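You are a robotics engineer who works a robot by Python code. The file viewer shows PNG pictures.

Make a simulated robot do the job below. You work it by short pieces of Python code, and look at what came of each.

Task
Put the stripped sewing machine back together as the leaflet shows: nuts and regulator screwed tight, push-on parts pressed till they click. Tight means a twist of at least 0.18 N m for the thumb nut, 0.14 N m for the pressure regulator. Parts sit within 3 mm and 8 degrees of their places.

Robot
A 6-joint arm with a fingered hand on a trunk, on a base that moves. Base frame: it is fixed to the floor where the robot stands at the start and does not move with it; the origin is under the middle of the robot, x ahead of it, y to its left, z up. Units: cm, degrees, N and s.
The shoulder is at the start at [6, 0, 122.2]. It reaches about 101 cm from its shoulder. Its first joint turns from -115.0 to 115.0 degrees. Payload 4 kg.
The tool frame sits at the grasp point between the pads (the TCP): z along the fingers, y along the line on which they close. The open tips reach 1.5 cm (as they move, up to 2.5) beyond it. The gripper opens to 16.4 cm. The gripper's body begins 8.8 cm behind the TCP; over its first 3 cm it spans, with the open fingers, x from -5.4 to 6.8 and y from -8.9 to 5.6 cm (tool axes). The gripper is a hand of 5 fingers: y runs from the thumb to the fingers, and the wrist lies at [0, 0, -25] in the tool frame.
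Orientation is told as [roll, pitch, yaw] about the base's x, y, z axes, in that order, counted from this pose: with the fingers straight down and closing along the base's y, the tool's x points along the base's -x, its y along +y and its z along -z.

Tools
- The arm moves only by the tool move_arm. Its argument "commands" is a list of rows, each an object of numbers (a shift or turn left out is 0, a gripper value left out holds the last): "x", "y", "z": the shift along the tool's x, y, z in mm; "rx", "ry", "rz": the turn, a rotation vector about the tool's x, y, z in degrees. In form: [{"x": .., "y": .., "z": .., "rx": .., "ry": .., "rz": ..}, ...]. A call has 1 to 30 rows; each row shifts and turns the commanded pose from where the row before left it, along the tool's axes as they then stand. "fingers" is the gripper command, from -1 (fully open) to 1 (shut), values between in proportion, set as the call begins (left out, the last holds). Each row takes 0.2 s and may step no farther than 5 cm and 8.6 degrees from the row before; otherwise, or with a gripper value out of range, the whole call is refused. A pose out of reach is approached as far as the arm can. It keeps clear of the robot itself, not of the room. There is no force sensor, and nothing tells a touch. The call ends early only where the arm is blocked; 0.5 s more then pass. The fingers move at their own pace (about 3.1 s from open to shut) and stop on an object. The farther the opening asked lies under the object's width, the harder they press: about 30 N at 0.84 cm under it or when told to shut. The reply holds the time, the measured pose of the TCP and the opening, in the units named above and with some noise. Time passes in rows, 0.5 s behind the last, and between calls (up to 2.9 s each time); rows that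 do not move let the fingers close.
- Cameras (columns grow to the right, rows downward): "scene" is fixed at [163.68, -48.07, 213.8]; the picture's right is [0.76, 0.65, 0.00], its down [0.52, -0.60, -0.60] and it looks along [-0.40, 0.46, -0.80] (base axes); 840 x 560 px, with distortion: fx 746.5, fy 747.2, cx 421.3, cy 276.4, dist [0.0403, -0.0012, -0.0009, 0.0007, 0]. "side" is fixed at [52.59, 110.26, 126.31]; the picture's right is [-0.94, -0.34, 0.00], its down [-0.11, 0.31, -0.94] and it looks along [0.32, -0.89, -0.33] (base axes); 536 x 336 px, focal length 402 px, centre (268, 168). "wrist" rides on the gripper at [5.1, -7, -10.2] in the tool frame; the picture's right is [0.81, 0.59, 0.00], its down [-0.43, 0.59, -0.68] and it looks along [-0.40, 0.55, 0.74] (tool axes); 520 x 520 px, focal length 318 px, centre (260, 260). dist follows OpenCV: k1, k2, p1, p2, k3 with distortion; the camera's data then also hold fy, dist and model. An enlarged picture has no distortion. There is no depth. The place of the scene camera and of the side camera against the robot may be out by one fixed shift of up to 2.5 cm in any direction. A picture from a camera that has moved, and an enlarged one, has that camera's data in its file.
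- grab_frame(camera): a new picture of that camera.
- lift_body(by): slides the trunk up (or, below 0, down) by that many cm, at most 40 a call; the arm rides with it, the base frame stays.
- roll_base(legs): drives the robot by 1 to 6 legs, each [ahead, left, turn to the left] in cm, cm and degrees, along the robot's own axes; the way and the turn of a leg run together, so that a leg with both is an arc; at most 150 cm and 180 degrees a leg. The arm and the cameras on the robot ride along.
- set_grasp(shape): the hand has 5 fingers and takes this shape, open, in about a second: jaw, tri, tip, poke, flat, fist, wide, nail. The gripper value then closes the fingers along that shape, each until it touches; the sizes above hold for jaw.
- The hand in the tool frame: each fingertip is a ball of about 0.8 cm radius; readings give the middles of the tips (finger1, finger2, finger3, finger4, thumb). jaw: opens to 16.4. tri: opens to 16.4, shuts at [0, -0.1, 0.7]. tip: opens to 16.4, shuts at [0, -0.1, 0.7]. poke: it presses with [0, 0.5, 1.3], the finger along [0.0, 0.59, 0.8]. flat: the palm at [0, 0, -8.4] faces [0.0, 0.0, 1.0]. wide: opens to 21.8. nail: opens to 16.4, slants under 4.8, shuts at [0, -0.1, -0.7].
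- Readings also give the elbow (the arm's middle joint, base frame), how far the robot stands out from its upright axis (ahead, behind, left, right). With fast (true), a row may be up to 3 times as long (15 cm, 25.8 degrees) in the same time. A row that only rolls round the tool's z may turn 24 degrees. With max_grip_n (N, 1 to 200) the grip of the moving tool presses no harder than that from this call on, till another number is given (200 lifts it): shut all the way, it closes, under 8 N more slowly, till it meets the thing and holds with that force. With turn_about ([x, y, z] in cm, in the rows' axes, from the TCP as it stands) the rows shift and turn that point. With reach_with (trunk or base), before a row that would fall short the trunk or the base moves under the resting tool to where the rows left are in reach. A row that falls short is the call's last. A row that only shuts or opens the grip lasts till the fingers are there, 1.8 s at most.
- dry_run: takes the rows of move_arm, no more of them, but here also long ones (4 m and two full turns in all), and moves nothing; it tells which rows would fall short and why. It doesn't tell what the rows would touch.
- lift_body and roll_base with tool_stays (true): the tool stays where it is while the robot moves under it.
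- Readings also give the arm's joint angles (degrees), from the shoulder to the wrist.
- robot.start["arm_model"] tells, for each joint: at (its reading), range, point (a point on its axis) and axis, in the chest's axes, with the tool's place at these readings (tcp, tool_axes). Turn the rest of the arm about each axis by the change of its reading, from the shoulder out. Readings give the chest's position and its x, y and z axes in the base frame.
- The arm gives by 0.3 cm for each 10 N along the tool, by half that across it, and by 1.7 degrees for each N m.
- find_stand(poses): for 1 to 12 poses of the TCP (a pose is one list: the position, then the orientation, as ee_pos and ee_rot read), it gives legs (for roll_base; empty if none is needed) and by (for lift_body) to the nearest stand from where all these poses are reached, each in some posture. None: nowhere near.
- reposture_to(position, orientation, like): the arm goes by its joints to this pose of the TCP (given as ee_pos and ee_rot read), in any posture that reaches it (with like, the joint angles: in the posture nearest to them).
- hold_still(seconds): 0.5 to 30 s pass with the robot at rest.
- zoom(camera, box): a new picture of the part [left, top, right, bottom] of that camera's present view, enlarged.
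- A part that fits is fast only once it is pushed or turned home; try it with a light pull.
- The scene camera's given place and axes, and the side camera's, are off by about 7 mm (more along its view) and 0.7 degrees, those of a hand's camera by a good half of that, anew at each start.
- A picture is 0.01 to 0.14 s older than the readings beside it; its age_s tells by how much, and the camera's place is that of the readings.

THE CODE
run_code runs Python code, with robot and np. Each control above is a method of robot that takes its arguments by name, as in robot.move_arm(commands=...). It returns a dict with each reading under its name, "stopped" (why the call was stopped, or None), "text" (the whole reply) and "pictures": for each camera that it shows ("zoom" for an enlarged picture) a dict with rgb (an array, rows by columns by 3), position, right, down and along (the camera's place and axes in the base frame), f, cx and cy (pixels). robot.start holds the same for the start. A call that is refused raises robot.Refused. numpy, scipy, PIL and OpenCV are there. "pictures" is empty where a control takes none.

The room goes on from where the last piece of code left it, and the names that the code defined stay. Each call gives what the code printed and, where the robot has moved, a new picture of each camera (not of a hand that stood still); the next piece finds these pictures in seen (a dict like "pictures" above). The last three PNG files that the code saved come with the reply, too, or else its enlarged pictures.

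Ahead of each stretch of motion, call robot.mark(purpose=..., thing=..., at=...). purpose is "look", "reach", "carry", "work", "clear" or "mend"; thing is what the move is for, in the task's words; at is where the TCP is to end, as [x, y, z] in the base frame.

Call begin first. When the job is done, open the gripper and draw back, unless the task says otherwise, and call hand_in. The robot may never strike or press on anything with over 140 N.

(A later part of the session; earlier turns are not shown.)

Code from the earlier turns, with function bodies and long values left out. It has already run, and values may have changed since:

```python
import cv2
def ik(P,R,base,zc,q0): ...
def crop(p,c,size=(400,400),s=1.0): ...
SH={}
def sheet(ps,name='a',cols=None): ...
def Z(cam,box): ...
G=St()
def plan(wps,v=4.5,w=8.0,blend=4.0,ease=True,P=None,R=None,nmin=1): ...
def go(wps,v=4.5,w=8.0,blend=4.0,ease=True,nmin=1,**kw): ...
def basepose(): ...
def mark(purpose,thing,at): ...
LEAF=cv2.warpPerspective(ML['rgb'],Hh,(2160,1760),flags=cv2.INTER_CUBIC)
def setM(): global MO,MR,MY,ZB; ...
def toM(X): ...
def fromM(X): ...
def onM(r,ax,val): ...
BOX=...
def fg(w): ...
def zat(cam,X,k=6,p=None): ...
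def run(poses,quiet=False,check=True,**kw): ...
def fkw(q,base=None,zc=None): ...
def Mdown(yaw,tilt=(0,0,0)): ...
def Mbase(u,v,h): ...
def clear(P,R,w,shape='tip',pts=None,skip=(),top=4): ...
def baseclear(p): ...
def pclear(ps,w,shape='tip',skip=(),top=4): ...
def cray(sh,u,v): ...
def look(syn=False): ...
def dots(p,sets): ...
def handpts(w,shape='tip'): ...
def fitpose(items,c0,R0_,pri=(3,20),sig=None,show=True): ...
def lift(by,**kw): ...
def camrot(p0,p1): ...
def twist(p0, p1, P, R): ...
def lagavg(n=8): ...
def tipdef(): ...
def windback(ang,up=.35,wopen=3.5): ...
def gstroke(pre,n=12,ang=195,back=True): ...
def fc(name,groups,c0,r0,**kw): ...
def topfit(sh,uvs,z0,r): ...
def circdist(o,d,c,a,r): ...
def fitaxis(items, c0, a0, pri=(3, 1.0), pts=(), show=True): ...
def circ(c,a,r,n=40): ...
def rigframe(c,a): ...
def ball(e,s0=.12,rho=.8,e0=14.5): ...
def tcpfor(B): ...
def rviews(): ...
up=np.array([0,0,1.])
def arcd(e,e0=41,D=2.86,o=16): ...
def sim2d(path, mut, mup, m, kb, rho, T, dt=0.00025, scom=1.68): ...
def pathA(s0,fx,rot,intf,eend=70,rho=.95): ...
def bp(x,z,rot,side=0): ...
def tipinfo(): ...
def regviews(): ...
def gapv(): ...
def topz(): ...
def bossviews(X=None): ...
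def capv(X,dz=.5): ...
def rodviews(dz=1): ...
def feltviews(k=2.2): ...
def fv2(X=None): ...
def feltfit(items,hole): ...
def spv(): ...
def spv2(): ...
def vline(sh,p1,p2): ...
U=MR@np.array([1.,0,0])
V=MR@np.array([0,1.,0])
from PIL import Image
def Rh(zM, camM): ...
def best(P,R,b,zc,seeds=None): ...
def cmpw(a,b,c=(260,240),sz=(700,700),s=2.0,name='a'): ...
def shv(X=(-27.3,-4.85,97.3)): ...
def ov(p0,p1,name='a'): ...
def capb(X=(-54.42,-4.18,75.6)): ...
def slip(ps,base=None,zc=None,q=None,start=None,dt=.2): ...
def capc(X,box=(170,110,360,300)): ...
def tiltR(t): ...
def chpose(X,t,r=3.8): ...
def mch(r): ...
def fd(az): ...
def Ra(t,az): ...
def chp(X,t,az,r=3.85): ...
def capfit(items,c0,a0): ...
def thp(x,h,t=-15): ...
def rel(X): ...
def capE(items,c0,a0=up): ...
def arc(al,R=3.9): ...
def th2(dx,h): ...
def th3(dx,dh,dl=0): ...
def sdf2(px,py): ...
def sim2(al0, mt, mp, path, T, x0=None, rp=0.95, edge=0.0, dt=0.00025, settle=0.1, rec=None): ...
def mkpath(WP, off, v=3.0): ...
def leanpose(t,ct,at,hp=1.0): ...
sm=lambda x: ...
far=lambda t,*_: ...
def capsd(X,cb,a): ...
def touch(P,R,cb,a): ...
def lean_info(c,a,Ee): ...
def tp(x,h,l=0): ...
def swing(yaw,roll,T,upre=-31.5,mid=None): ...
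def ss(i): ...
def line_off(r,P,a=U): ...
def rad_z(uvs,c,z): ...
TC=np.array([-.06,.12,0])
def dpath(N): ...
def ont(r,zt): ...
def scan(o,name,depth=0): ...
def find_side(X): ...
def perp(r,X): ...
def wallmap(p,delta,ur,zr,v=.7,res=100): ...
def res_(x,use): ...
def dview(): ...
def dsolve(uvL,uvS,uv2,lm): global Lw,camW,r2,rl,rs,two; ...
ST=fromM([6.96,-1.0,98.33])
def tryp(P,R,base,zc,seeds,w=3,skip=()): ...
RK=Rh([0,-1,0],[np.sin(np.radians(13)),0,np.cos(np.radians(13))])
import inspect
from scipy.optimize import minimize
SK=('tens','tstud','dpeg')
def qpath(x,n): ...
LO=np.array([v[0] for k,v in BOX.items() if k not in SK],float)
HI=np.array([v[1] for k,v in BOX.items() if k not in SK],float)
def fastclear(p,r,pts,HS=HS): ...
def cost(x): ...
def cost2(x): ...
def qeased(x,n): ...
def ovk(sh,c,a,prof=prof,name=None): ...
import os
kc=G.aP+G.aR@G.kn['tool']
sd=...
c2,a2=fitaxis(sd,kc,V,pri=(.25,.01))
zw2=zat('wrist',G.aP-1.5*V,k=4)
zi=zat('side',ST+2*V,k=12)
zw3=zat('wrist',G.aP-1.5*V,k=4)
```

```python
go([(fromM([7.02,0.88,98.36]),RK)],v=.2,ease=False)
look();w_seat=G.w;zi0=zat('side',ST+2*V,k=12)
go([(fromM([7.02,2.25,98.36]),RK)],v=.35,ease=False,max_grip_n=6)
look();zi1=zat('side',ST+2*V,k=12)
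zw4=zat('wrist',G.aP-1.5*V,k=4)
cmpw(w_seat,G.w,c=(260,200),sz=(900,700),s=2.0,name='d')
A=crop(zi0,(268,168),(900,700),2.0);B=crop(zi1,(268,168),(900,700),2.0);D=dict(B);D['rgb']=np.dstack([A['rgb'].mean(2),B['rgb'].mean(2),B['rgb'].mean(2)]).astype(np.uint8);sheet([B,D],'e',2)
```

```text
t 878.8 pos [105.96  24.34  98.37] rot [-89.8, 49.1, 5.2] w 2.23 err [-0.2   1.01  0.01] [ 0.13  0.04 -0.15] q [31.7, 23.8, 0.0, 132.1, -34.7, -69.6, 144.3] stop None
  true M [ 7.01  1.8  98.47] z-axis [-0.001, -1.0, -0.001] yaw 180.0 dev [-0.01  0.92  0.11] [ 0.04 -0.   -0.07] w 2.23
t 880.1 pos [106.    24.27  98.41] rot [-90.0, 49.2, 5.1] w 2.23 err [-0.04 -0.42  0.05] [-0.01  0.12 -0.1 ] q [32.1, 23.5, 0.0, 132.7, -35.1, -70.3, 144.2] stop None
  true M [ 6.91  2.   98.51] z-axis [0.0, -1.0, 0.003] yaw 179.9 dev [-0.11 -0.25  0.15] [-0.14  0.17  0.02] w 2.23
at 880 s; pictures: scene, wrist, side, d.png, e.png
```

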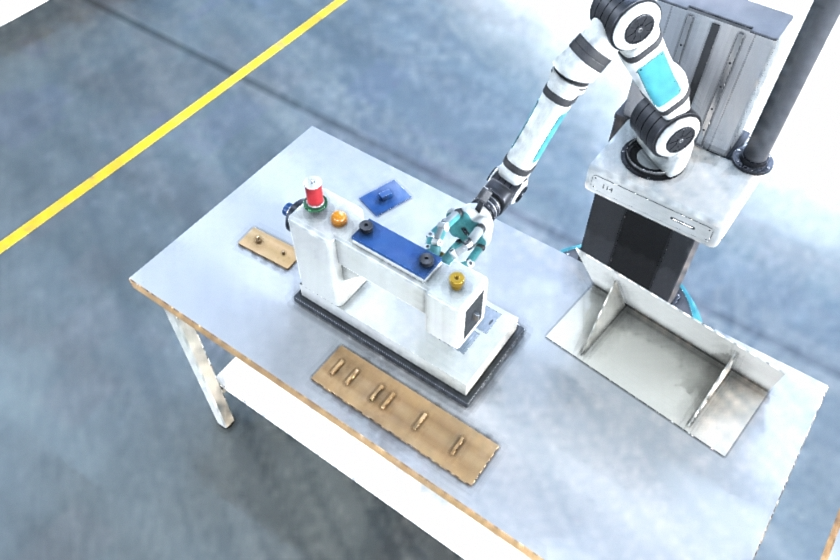

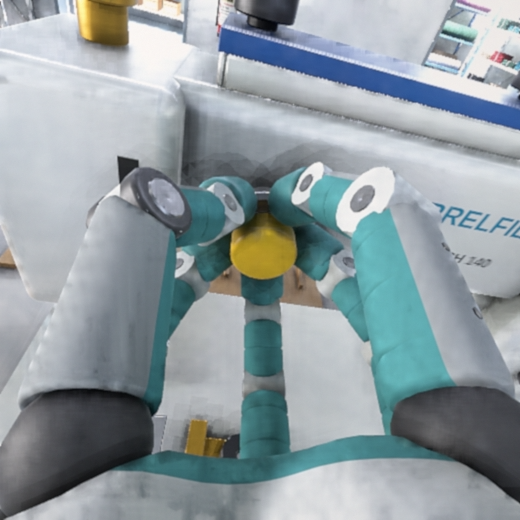

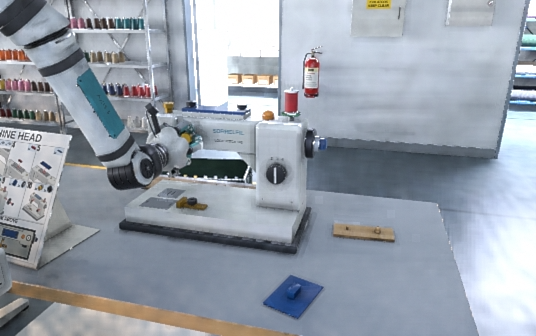

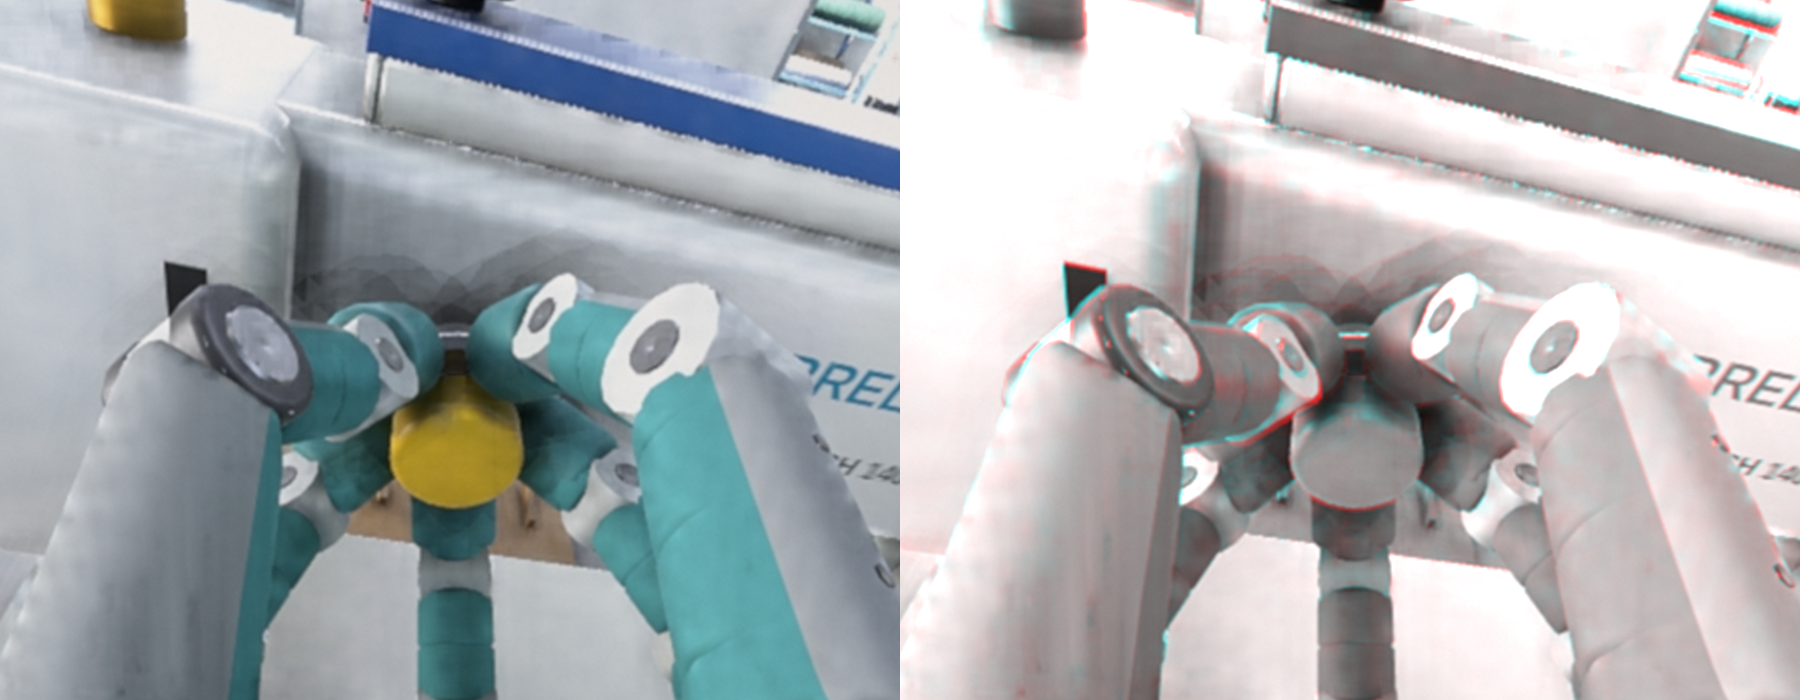

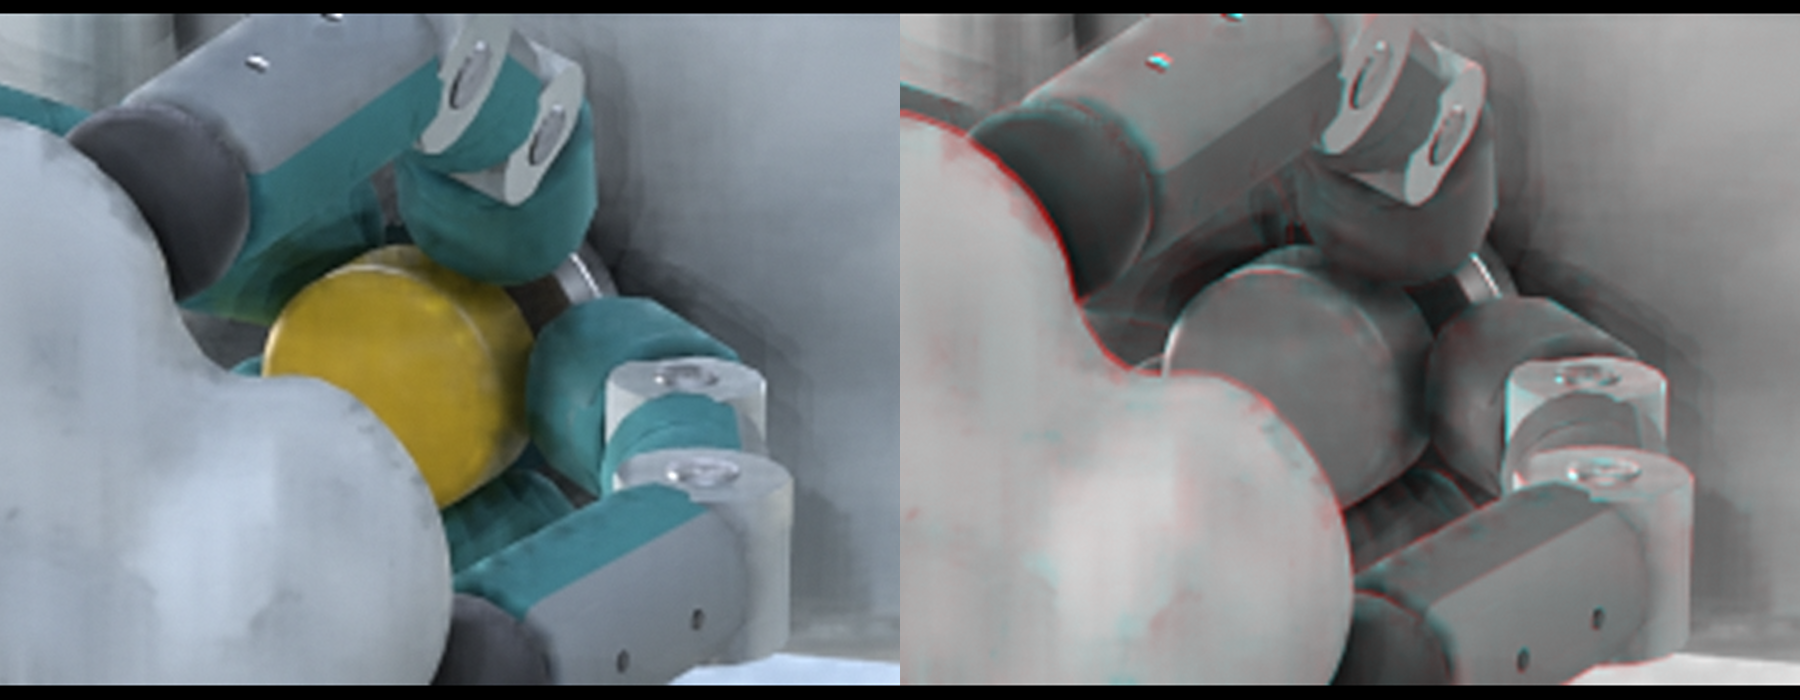

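```python
for w in (3.2,3.5,4): print(w,clear(G.aP,RK,w,'jaw',skip=SK,top=3))
FP=fromM([-26.0,26.15,75.1])
print(type(G.platePics),len(G.platePics),type(LEAF))
zp1=zat('scene',FP,k=9);zp2=zat('side',FP,k=6)
zh=zat('scene',fromM([19,-4.35,96.35]),k=9)
sheet([crop(zp1,(420,282),(900,640),1.1),crop(zp2,(268,168),(900,640),1.8),crop(zh,(420,282),(900,640),1.1)],'d',2)
try:
    print(LEAF.keys() if isinstance(LEAF,dict) else np.shape(LEAF))
except Exception as e: print(e)
print([f for f in os.listdir('.') if f.endswith('png')])
```

```text
3.2 [(0.86, 'head', 'f4'), (1.08, 'head', 'thumb'), (1.32, 'arm', 'f1')]
3.5 [(0.78, 'head', 'f4'), (1.0, 'head', 'thumb'), (1.32, 'arm', 'f1')]
4 [(0.61, 'head', 'f4'), (0.86, 'head', 'thumb'), (1.32, 'arm', 'f1')]
<class 'list'> 2 <class 'numpy.ndarray'>
(1760, 2160, 3)
['leaf2.png', 'bo.png', 'leaf.png', 'a.png', 'g.png', 'c.png', 'h.png', 'co.png', 's2.png', 's1.png', 'd.png', 'e.png', 'ao.png', 'do.png', 'f.png', 'b.png']
at 880 s; pictures: d.png
```

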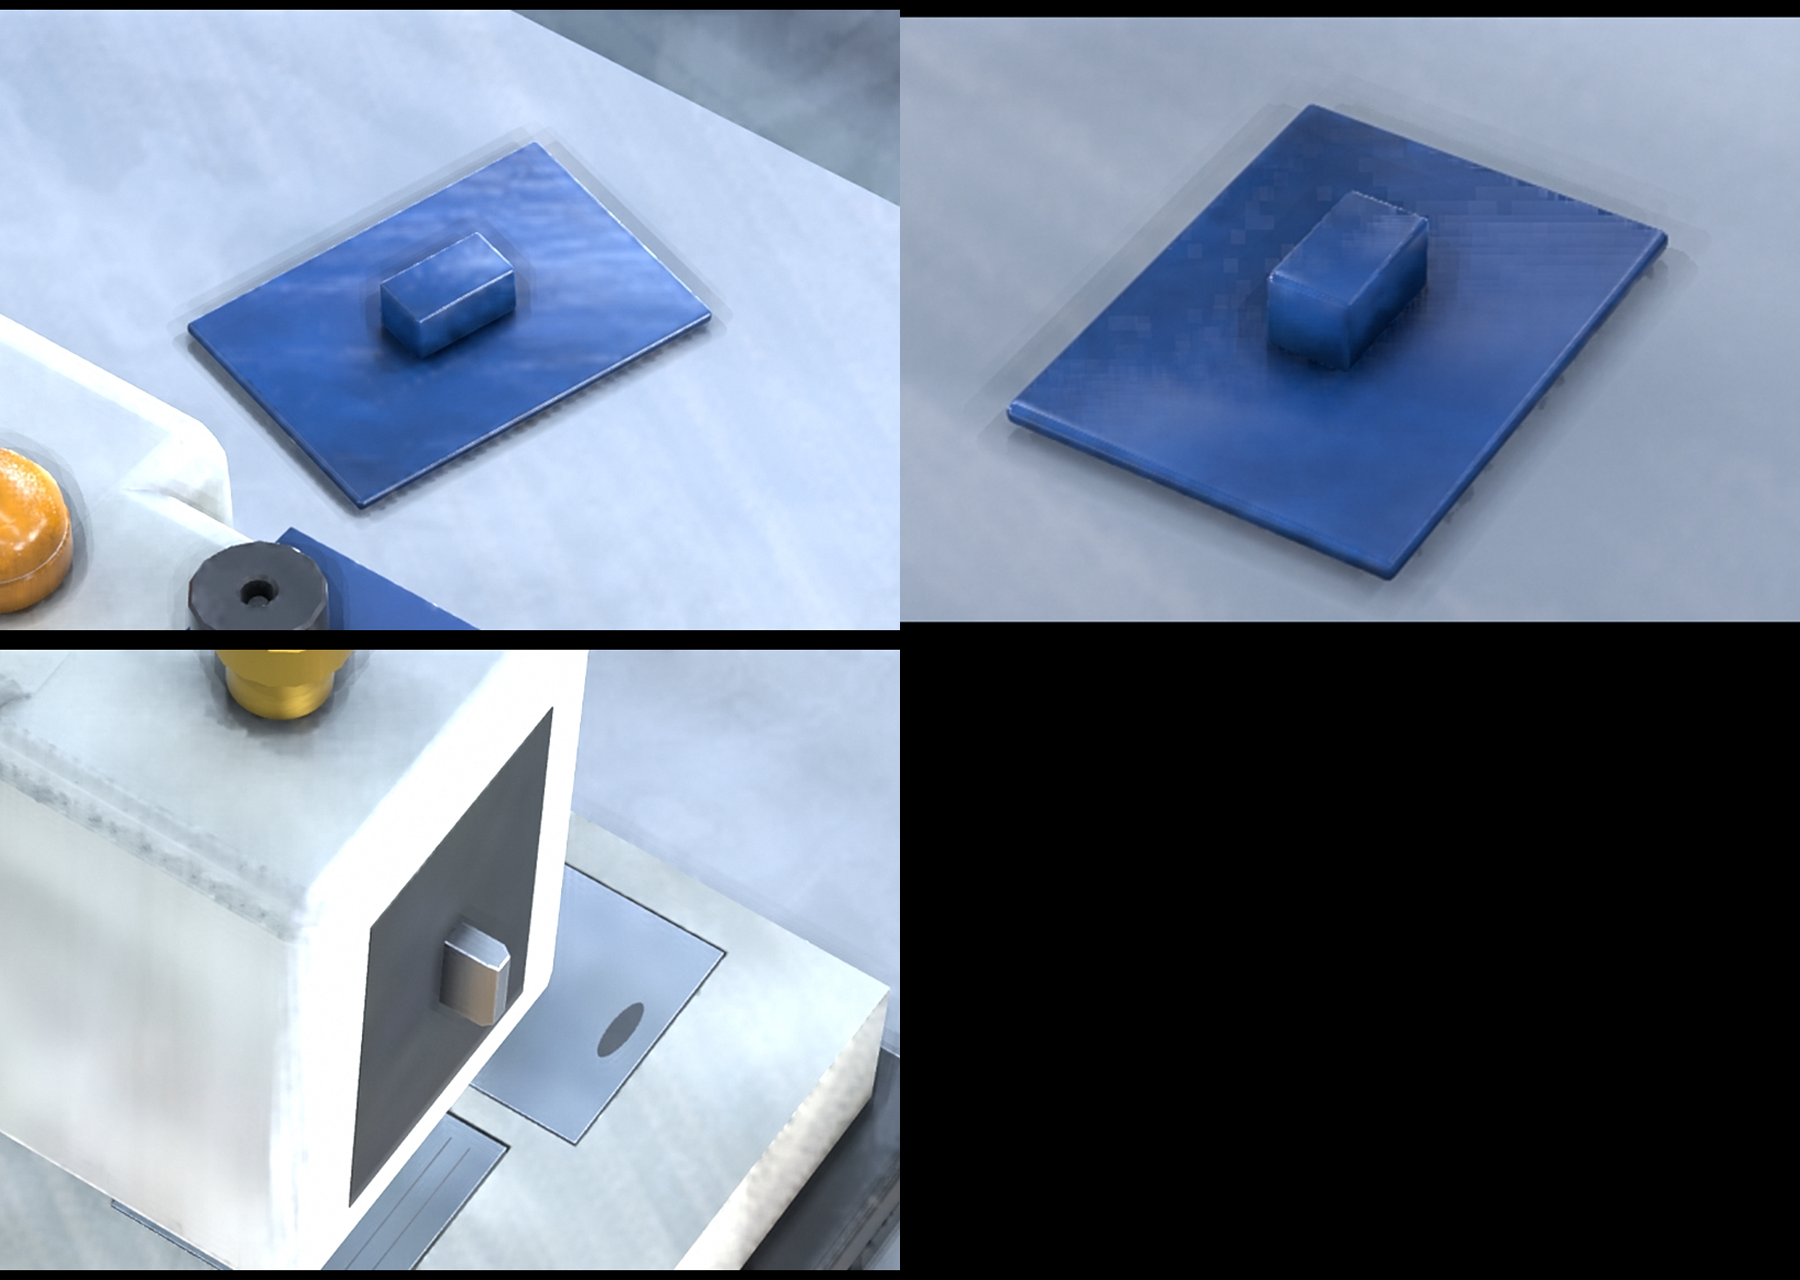

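```python
Image.fromarray(cv2.resize(LEAF,(1728,1408),interpolation=cv2.INTER_AREA)).save('e.png')
```

```text
at 880 s; pictures: e.png
```

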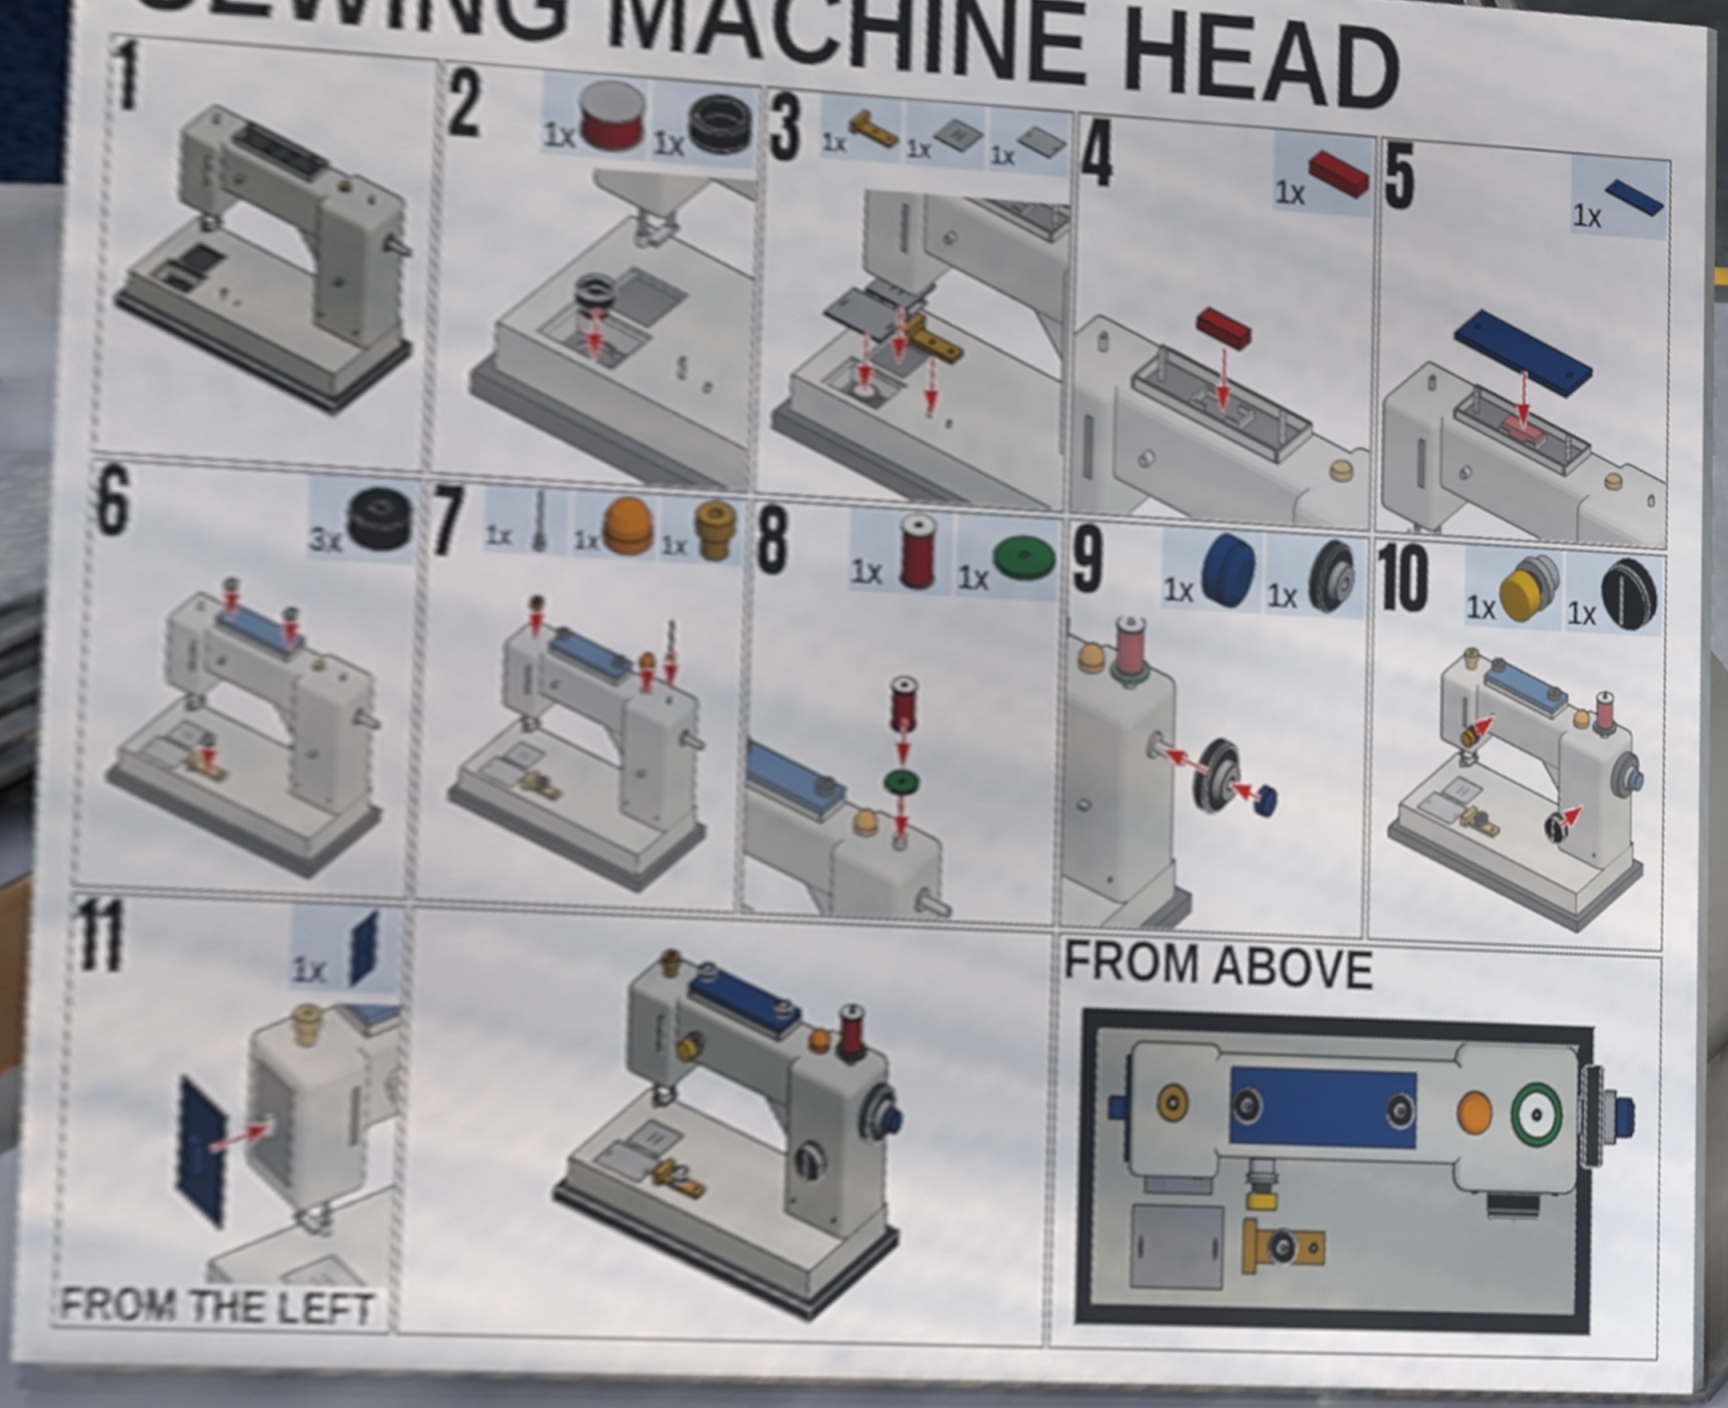

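```python
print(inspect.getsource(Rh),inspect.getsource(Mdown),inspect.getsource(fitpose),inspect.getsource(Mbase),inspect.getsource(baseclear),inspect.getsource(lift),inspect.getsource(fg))
for nm,sc_,sd_,zt in [('plate',[(189,325),(535,142),(711,314),(361,503)],[(1667,232),(1392,568),(1008,405),(1312,104)],75.1),('handle',[(381,284),(477,233),(514,270),(419,322)],[(1428,218),(1350,303),(1269,277),(1355,192)],76.68)]:
    A=np.array([onM(cray('d',*p),2,zt) for p in sc_]);B=np.array([onM(cray('d',*p),2,zt) for p in sd_])
    for X in (A,B):
        e=np.roll(X,-1,0)-X;print(nm,X.mean(0),np.linalg.norm(e,axis=1),np.degrees(np.arctan2(e[:,1],e[:,0])))
```

```text
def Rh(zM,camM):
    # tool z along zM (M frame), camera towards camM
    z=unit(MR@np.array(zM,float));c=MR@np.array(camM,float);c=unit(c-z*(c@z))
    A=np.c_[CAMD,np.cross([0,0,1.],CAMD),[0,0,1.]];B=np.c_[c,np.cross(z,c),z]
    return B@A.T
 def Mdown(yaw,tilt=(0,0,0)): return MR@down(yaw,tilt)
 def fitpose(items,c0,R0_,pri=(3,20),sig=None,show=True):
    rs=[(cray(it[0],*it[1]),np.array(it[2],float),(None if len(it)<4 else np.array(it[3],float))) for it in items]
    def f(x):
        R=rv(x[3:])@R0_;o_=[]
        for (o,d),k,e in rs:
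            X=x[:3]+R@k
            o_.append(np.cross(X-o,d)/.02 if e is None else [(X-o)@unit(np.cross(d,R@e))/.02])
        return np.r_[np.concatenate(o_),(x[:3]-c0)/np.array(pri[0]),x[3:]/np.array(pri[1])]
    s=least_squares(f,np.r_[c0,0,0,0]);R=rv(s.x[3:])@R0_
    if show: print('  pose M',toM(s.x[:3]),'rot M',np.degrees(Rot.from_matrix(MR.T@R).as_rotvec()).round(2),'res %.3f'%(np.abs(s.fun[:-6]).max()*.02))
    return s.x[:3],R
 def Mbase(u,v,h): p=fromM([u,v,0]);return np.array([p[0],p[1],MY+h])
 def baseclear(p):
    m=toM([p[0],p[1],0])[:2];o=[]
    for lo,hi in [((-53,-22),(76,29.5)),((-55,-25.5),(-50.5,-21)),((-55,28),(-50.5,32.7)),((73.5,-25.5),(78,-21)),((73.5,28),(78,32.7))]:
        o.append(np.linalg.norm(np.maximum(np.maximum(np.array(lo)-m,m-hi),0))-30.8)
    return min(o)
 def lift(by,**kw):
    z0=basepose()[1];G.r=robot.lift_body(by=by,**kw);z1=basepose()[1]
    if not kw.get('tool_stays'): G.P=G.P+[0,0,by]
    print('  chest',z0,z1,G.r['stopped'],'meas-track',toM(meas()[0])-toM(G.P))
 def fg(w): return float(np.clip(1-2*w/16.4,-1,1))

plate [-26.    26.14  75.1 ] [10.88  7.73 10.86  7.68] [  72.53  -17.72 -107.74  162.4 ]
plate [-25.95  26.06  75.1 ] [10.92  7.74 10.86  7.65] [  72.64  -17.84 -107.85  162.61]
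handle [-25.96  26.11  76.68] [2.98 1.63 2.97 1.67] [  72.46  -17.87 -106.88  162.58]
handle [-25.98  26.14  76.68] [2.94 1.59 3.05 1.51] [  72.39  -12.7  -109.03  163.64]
at 880 s; pictures: none, as the robot has not moved
```

```python
FS=fromM([21.2,-4.35,96.35])
RFa=np.c_[up,V,-U];RFb=np.c_[-up,-V,-U];print(np.linalg.det(RFa),np.linalg.det(RFb))
seeds=[[-20,30,0,90,q5,q6,q7] for q5 in(-70,70) for q6 in (-70,70) for q7 in (-100,0,100)]
for ub in (66,72,78,84):
    for zc in (112,122,132):
        bb=Mbase(ub,63,-90)
        o=[]
        for Rn,R in (('a',RFa),('b',RFb)):
            for du in (0,8):
                sol=[ik(FS+du*U,R,bb,zc,s) for s in seeds];sol=[s for s in sol if s[1]<.05]
                u_={tuple(s[0].round(0).astype(int)):s for s in sol}
                o.append((Rn,du,[(list(map(int,k)),clear(FS+du*U,R,1.7,'jaw',s[2],('head','tens'),1)[0]) for k,s in u_.items()][:2]))
        print(ub,zc,'bc %.1f'%baseclear(bb));[print('   ',x) for x in o if x[2]]
```

```text
1.0 1.0
66 112 bc 0.4
    ('a', 0, [([18, 66, 0, 70, -103, 78, -132], (4.06, 'leaflet', 'forearm')), ([18, 66, 0, 70, 77, -78, 48], (4.05, 'leaflet', 'forearm'))])
    ('b', 0, [([18, 66, 0, 70, 77, -78, -132], (4.05, 'leaflet', 'forearm')), ([18, 66, 0, 70, -103, 78, 48], (4.06, 'leaflet', 'forearm'))])
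66 122 bc 0.4
    ('a', 0, [([18, 80, 0, 60, -104, 79, -129], (5.02, 'leaflet', 'forearm')), ([18, 80, 0, 60, 76, -79, 51], (5.01, 'leaflet', 'forearm'))])
    ('b', 0, [([18, 80, 0, 60, 76, -79, -129], (5.0, 'leaflet', 'forearm')), ([18, 80, 0, 60, -104, 79, 51], (5.01, 'leaflet', 'forearm'))])
66 132 bc 0.4
    ('a', 0, [([18, 97, 0, 40, -103, 78, -131], (4.49, 'leaflet', 'forearm')), ([18, 97, 0, 40, 77, -78, 49], (4.48, 'leaflet', 'forearm'))])
    ('b', 0, [([18, 97, 0, 40, 77, -78, -131], (4.47, 'leaflet', 'forearm')), ([18, 97, 0, 40, -103, 78, 49], (4.48, 'leaflet', 'forearm'))])
72 112 bc -0.5
    ('a', 0, [([23, 69, 0, 64, -106, 74, -135], (3.35, 'leaflet', 'forearm')), ([23, 69, 0, 64, 74, -74, 45], (3.34, 'leaflet', 'forearm'))])
    ('a', 8, [([16, 65, 0, 72, -102, 79, -132], (4.25, 'leaflet', 'forearm')), ([16, 65, 0, 72, 78, -79, 48], (4.24, 'leaflet', 'forearm'))])
    ('b', 0, [([23, 69, 0, 64, 74, -74, -135], (3.33, 'leaflet', 'forearm')), ([23, 69, 0, 64, -106, 74, 45], (3.34, 'leaflet', 'forearm'))])
    ('b', 8, [([16, 65, 0, 72, 78, -79, -132], (4.24, 'leaflet', 'forearm')), ([16, 65, 0, 72, -102, 79, 48], (4.25, 'leaflet', 'forearm'))])
72 122 bc -0.5
    ('a', 0, [([23, 83, 0, 52, -107, 74, -132], (4.08, 'leaflet', 'forearm')), ([23, 83, 0, 52, 73, -74, 48], (4.07, 'leaflet', 'forearm'))])
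    ('a', 8, [([16, 79, 0, 62, -103, 80, -128], (5.23, 'leaflet', 'forearm')), ([16, 79, 0, 62, 77, -80, 52], (5.22, 'leaflet', 'forearm'))])
    ('b', 0, [([23, 83, 0, 52, 73, -74, -132], (4.06, 'leaflet', 'forearm')), ([23, 83, 0, 52, -107, 74, 48], (4.07, 'leaflet', 'forearm'))])
    ('b', 8, [([16, 79, 0, 62, 77, -80, -128], (5.22, 'leaflet', 'forearm')), ([16, 79, 0, 62, -103, 80, 52], (5.23, 'leaflet', 'forearm'))])
72 132 bc -0.5
    ('a', 0, [([23, 105, 0, 25, -105, 73, -138], (2.55, 'leaflet', 'forearm')), ([23, 105, 0, 25, 75, -73, 42], (2.53, 'leaflet', 'forearm'))])
    ('a', 8, [([16, 96, 0, 43, -102, 80, -130], (4.88, 'leaflet', 'forearm')), ([16, 96, 0, 43, 78, -80, 51], (4.86, 'leaflet', 'forearm'))])
    ('b', 0, [([23, 105, 0, 25, 75, -73, -138], (2.52, 'leaflet', 'forearm')), ([23, 105, 0, 25, -105, 73, 42], (2.53, 'leaflet', 'forearm'))])
    ('b', 8, [([16, 96, 0, 43, 78, -80, -130], (4.85, 'leaflet', 'forearm')), ([16, 96, 0, 43, -102, 80, 50], (4.87, 'leaflet', 'forearm'))])
78 112 bc -0.5
    ('a', 0, [([27, 74, 0, 54, -108, 69, -139], (2.27, 'leaflet', 'forearm')), ([27, 74, 0, 54, 72, -69, 41], (2.27, 'leaflet', 'forearm'))])
    ('a', 8, [([21, 68, 0, 66, -105, 75, -134], (3.61, 'leaflet', 'forearm')), ([21, 68, 0, 66, 75, -75, 46], (3.6, 'leaflet', 'forearm'))])
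    ('b', 0, [([27, 74, 0, 54, 72, -69, -139], (2.26, 'leaflet', 'forearm')), ([27, 74, 0, 54, -108, 69, 41], (2.27, 'leaflet', 'forearm'))])
    ('b', 8, [([21, 68, 0, 66, 75, -75, -134], (3.6, 'leaflet', 'forearm')), ([21, 68, 0, 66, -105, 75, 46], (3.61, 'leaflet', 'forearm'))])
78 122 bc -0.5
    ('a', 0, [([27, 89, 0, 40, -108, 69, -138], (2.6, 'leaflet', 'forearm')), ([27, 89, 0, 40, 72, -69, 42], (2.59, 'leaflet', 'forearm'))])
    ('a', 8, [([21, 82, 0, 55, -106, 76, -131], (4.43, 'leaflet', 'forearm')), ([21, 82, 0, 55, 74, -76, 49], (4.42, 'leaflet', 'forearm'))])
    ('b', 0, [([27, 89, 0, 40, 72, -69, -138], (2.58, 'leaflet', 'forearm')), ([27, 89, 0, 40, -108, 69, 42], (2.59, 'leaflet', 'forearm'))])
    ('b', 8, [([21, 82, 0, 55, 74, -76, -131], (4.41, 'leaflet', 'forearm')), ([21, 82, 0, 55, -106, 76, 49], (4.42, 'leaflet', 'forearm'))])
78 132 bc -0.5
    ('a', 8, [([21, 101, 0, 32, -105, 75, -135], (3.41, 'leaflet', 'forearm')), ([21, 101, 0, 32, 75, -75, 45], (3.4, 'leaflet', 'forearm'))])
    ('b', 8, [([21, 101, 0, 32, 75, -75, -135], (3.38, 'leaflet', 'forearm')), ([21, 101, 0, 32, -105, 75, 45], (3.4, 'leaflet', 'forearm'))])
84 112 bc 0.1
    ('a', 0, [([32, 81, 0, 40, -108, 63, -145], (0.41, 'leaflet', 'forearm')), ([32, 81, 0, 40, 72, -63, 35], (0.4, 'leaflet', 'forearm'))])
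    ('a', 8, [([26, 72, 0, 58, -107, 70, -137], (2.73, 'leaflet', 'forearm')), ([26, 72, 0, 58, 73, -71, 43], (2.72, 'leaflet', 'forearm'))])
    ('b', 0, [([32, 81, 0, 40, 72, -63, -145], (0.39, 'leaflet', 'forearm')), ([32, 81, 0, 40, -108, 63, 35], (0.4, 'leaflet', 'forearm'))])
    ('b', 8, [([26, 72, 0, 58, 73, -71, -137], (2.71, 'leaflet', 'forearm')), ([26, 72, 0, 58, -107, 70, 43], (2.72, 'leaflet', 'forearm'))])
84 122 bc 0.1
    ('a', 8, [([26, 87, 0, 45, -108, 71, -135], (3.2, 'leaflet', 'forearm')), ([26, 87, 0, 45, 72, -71, 45], (3.19, 'leaflet', 'forearm'))])
    ('b', 8, [([26, 87, 0, 45, 72, -71, -135], (3.18, 'leaflet', 'forearm')), ([26, 87, 0, 45, -108, 71, 45], (3.19, 'leaflet', 'forearm'))])
84 132 bc 0.1
at 880 s; pictures: none, as the robot has not moved
```

```python
BOX['knob']=([5.4,-1,96.8],[8.55,2.75,99.95]);BOX.pop('tens',None)
def setobs(skip=()):
    global LO,HI
    LO=np.array([v[0] for k,v in BOX.items() if k not in skip],float);HI=np.array([v[1] for k,v in BOX.items() if k not in skip],float)
setobs(('tstud','dpeg'))
FH=fromM([-25.98,26.12,76.68]);RPk=Mdown(-107.55)
Pg=FH-RPk@TC;Pg[2]=77.0
b_,z_=basepose()
Pr=fromM([7.02,6.5,98.4]);Pp=Pg+np.array([0,0,5.])
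qa=ik(Pr,RK,b_,z_,G.r['joint angles'])[0];qb=ik(Pp,RPk,b_,z_,[59,47,0,75,0,58,48])[0];print(qa,qb)
HS4=handpts(4.5,'jaw')[:,:4]
def cost(x):
    Q=qpath(x,21);F=[fkw(q,b_,z_) for q in Q];P=np.array([f[0] for f in F])
    c=np.array([fastclear(*f,HS4) for f in F[1:-1]])
    return np.sum(np.diff(P,axis=0)**2)*.1+np.sum(np.maximum(0,3.2-c)**2)*20+np.sum(np.diff(np.array(Q),axis=0)**2)*.02+np.sum(np.maximum(0,np.array(Q)[:,3]-142.5)**2)
s=minimize(cost,np.zeros(8),method='Powell',options=dict(maxfev=900,xtol=.3,ftol=1e-3));print(s.x,s.fun);G.xp=s.x
for q in qpath(s.x,11):
    f=fkw(q);print(q.round(0),toM(f[0]),(f[1][:,2]@MR).round(2),round(fastclear(*f,HS4),1))
```

```text
[ 36.05  20.44   0.   138.86 -38.54 -73.49 143.62] [57.79 42.59  0.   81.55 -0.07 55.85 49.17]
[ -0.37 -12.59  16.85  -2.27   2.77  -2.41   5.11  -3.44] 44.87831646245948
[ 36.  20.   0. 139. -39. -73. 144.] [ 7.02  6.5  98.4 ] [-0. -1. -0.] 2.2
[ 40.  17.   0. 141. -35. -63. 134.] [ 2.14  9.5  95.62] [-0.16 -0.98 -0.15] 4.5
[ 43.  15.   0. 142. -31. -52. 125.] [-2.31 12.71 92.78] [-0.3 -0.9 -0.3] 8.6
[ 45.  15.   0. 140. -27. -40. 115.] [-6.54 15.32 90.09] [-0.4  -0.8  -0.45] 7.4
[ 46.  16.   0. 135. -23. -26. 106.] [-10.66  16.97  87.83] [-0.46 -0.67 -0.59] 7.2
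[ 47.  19.   0. 127. -19. -11.  96.] [-14.53  17.78  86.12] [-0.47 -0.52 -0.71] 6.2
[ 47.  23.   0. 117. -15.   4.  87.] [-17.9   18.27  84.89] [-0.44 -0.38 -0.81] 6.1
[ 48.  28.   0. 108. -12.  18.  78.] [-20.66  19.07  83.93] [-0.37 -0.24 -0.89] 5.9
[51. 33.  0. 98. -8. 32. 68.] [-22.88  20.68  83.12] [-0.27 -0.13 -0.95] 5.0
[54. 38.  0. 89. -4. 44. 59.] [-24.62  23.13  82.42] [-0.15 -0.05 -0.99] 4.0
[58. 43.  0. 82. -0. 56. 49.] [-25.88  26.03  82.  ] [-0.  0. -1.] 3.7
at 880 s; pictures: none, as the robot has not moved
```

```python
mark('clear','tension knob',Pr)
G.r=robot.move_arm(commands=[{'x':0}],fingers=fg(3.7),max_grip_n=10);print(G.r['width'],G.r['stopped'])
look()
zw5=zat('wrist',G.aP-1.5*V,k=3)
sheet([crop(zw5,(260,260),(800,800),800/520)],'d',1)
```

```text
3.85 None
  true M [ 6.83  2.28 98.35] z-axis [-0.001, -1.0, 0.002] yaw 179.8 dev [-0.19  0.03 -0.01] [-0.1   0.23 -0.06] w 3.85
at 881 s; pictures: scene, wrist, side, d.png
```

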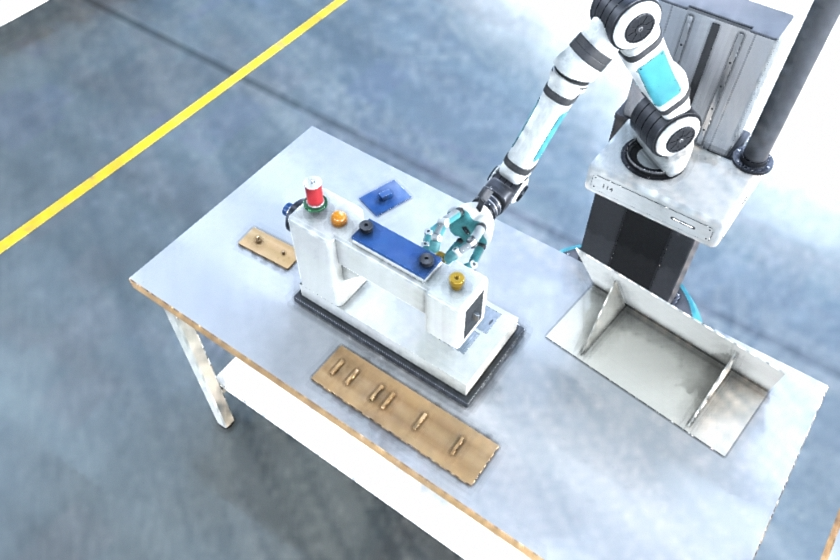

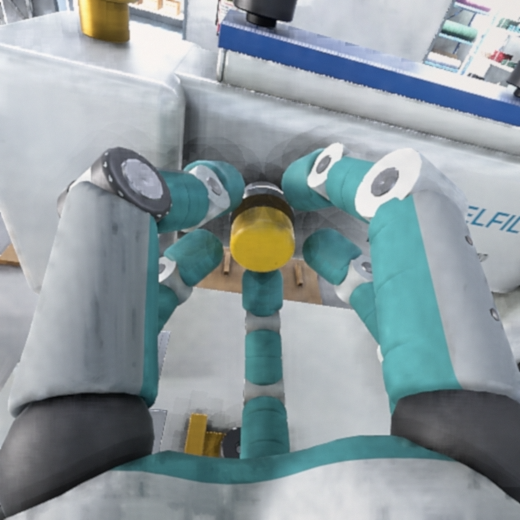

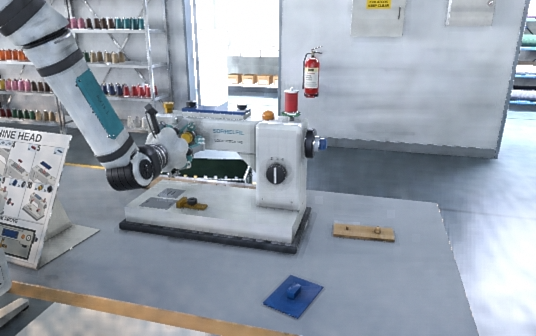

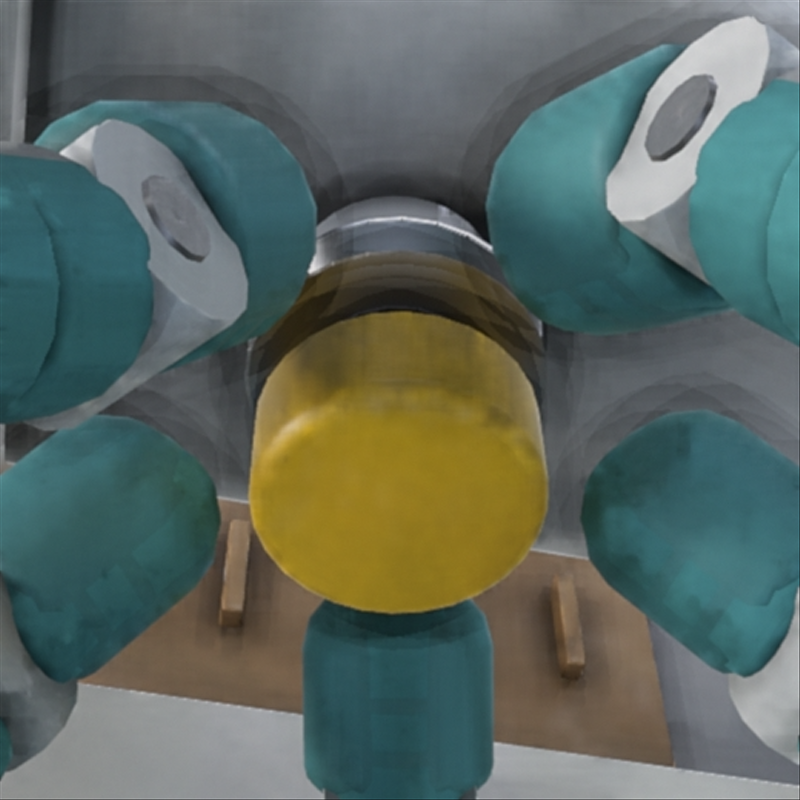

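```python
wp=[(Pr,RK)]+[fkw(q)[:2] for q in qpath(G.xp,13)[1:-1]]+[(Pp,RPk)]
ps=plan(wp,v=3.0,w=7.0,blend=1.5)
pclear(ps,4.6,'jaw',skip=('tstud','dpeg','knob'));print(len(ps),[toM(p[0]).round(1).tolist() for p in ps[:4]])
mark('reach','face plate',Pg)
run(ps,fingers=fg(4.6))
look()
zw=zat('wrist',FH,k=2.2);zi=zat('side',ST+V,k=10)
sheet([crop(zw,(260,260),(950,950),950/520),crop(zi,(268,168),(900,600),1.7)],'d',2)
```

```text
20 rows, ikerr 0.00 q end [58. 43.  0. 82. -0. 56. 49.] min [ 34.  15.   0.  82. -38. -72.  49.] max [ 58.  43.   0. 142.   5.  56. 144.] [(1.97, 'head', 'f4', 0), (2.1, 'head', 'thumb', 0), (3.35, 'arm', 'f1', 0), (3.35, 'arm', 'f2', 0)]
20 [[7.0, 4.0, 98.4], [6.4, 6.8, 98.0], [4.2, 8.2, 96.8], [1.9, 9.7, 95.5]]
t 886.0 pos [71.12 45.54 81.99] rot [-0.2, 0.0, 77.8] w 4.64 err [ 0.01  0.16 -0.01] [-0.04 -0.2   0.15] q [57.8, 42.3, 0.0, 82.0, 0.0, 55.7, 48.9] stop None
  true M [-26.02  26.03  81.84] z-axis [0.002, -0.001, -1.0] yaw -107.4 dev [-0.13  0.01 -0.16] [-0.04 -0.1   0.15] w 4.64
at 886 s; pictures: scene, wrist, side, d.png
```

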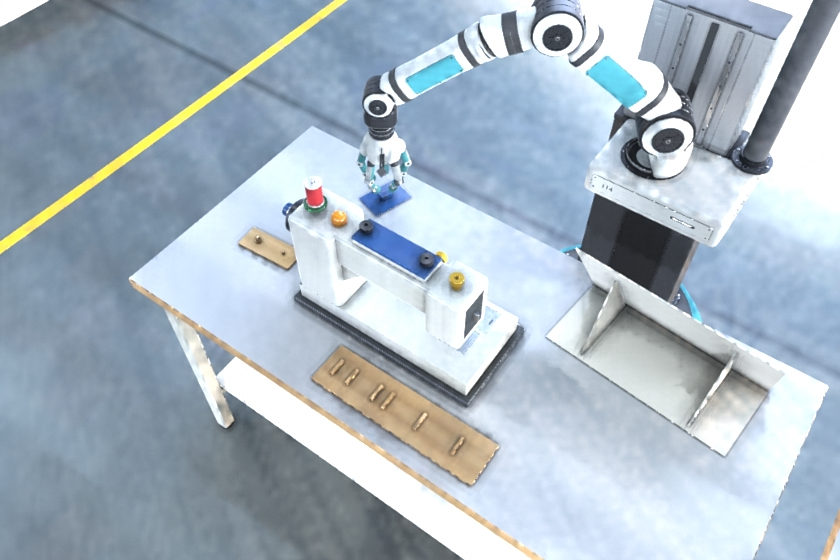

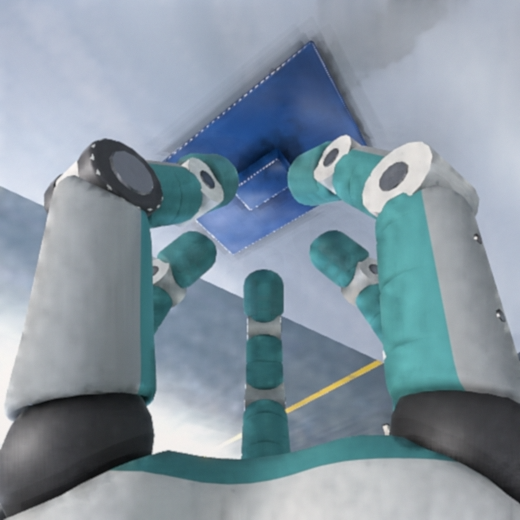

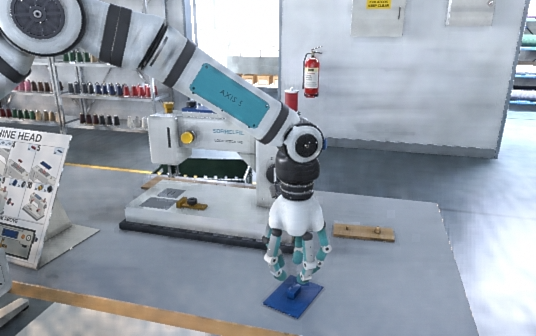

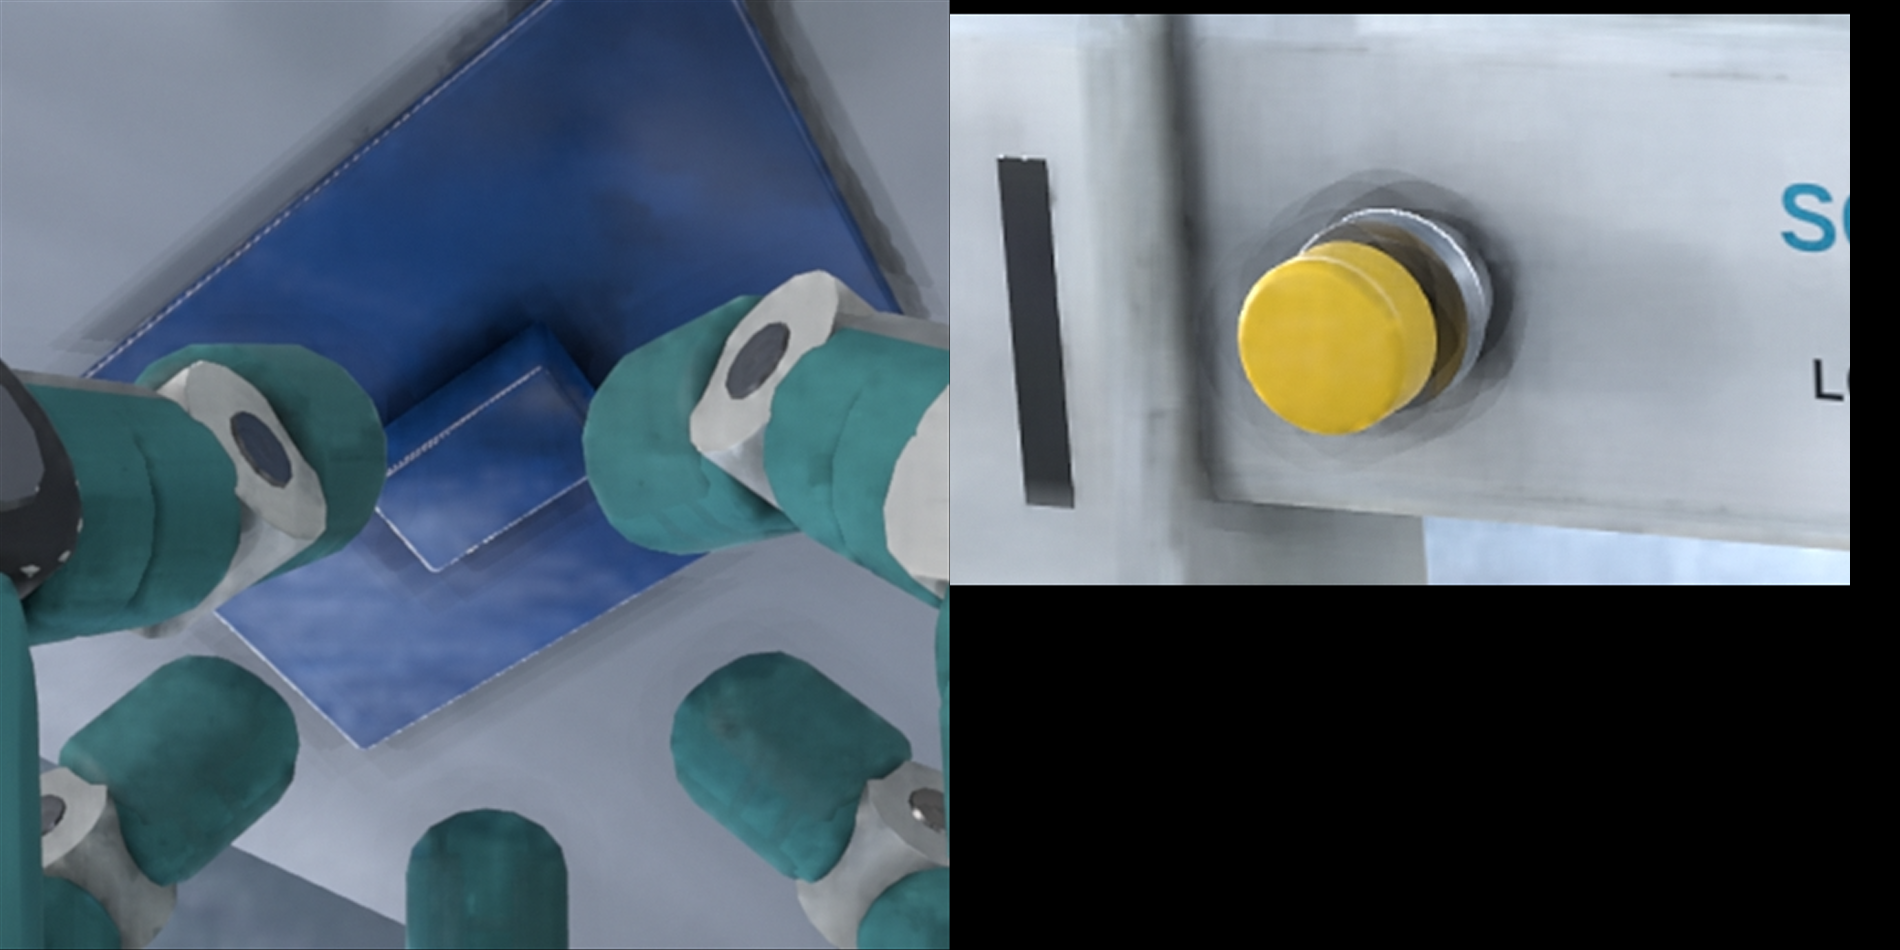

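```python
zw=Z('wrist',[130,20,390,280])
sheet([crop(zw,(260,260),(1300,1300),2.5)],'d',1)
PLx,PLy,PLt=5.44,3.85,.35;HX,HY,HT=1.5,.81,1.93
def rectpts(hx,hy,z,n=14):
    c=np.array([[hx,hy],[-hx,hy],[-hx,-hy],[hx,-hy],[hx,hy]]);return np.array([np.r_[a+(b-a)*t,z] for a,b in zip(c,c[1:]) for t in np.linspace(0,1,n,endpoint=False)])
def ovp(sh,c,R,extra=()):
    ps,cols,w,h=SH[sh]
    sheet([dots(p,[rectpts(PLx,PLy,-PLt)@R.T+c,rectpts(HX,HY,-HT,6)@R.T+c,rectpts(PLx,PLy,0)@R.T+c]+list(extra)) for p in ps],sh+'o',cols)
cpl=fromM([-25.98,26.12,74.75]);ovp('d',cpl,RPk)
```

```text
at 886 s; pictures: d.png, do.png
```

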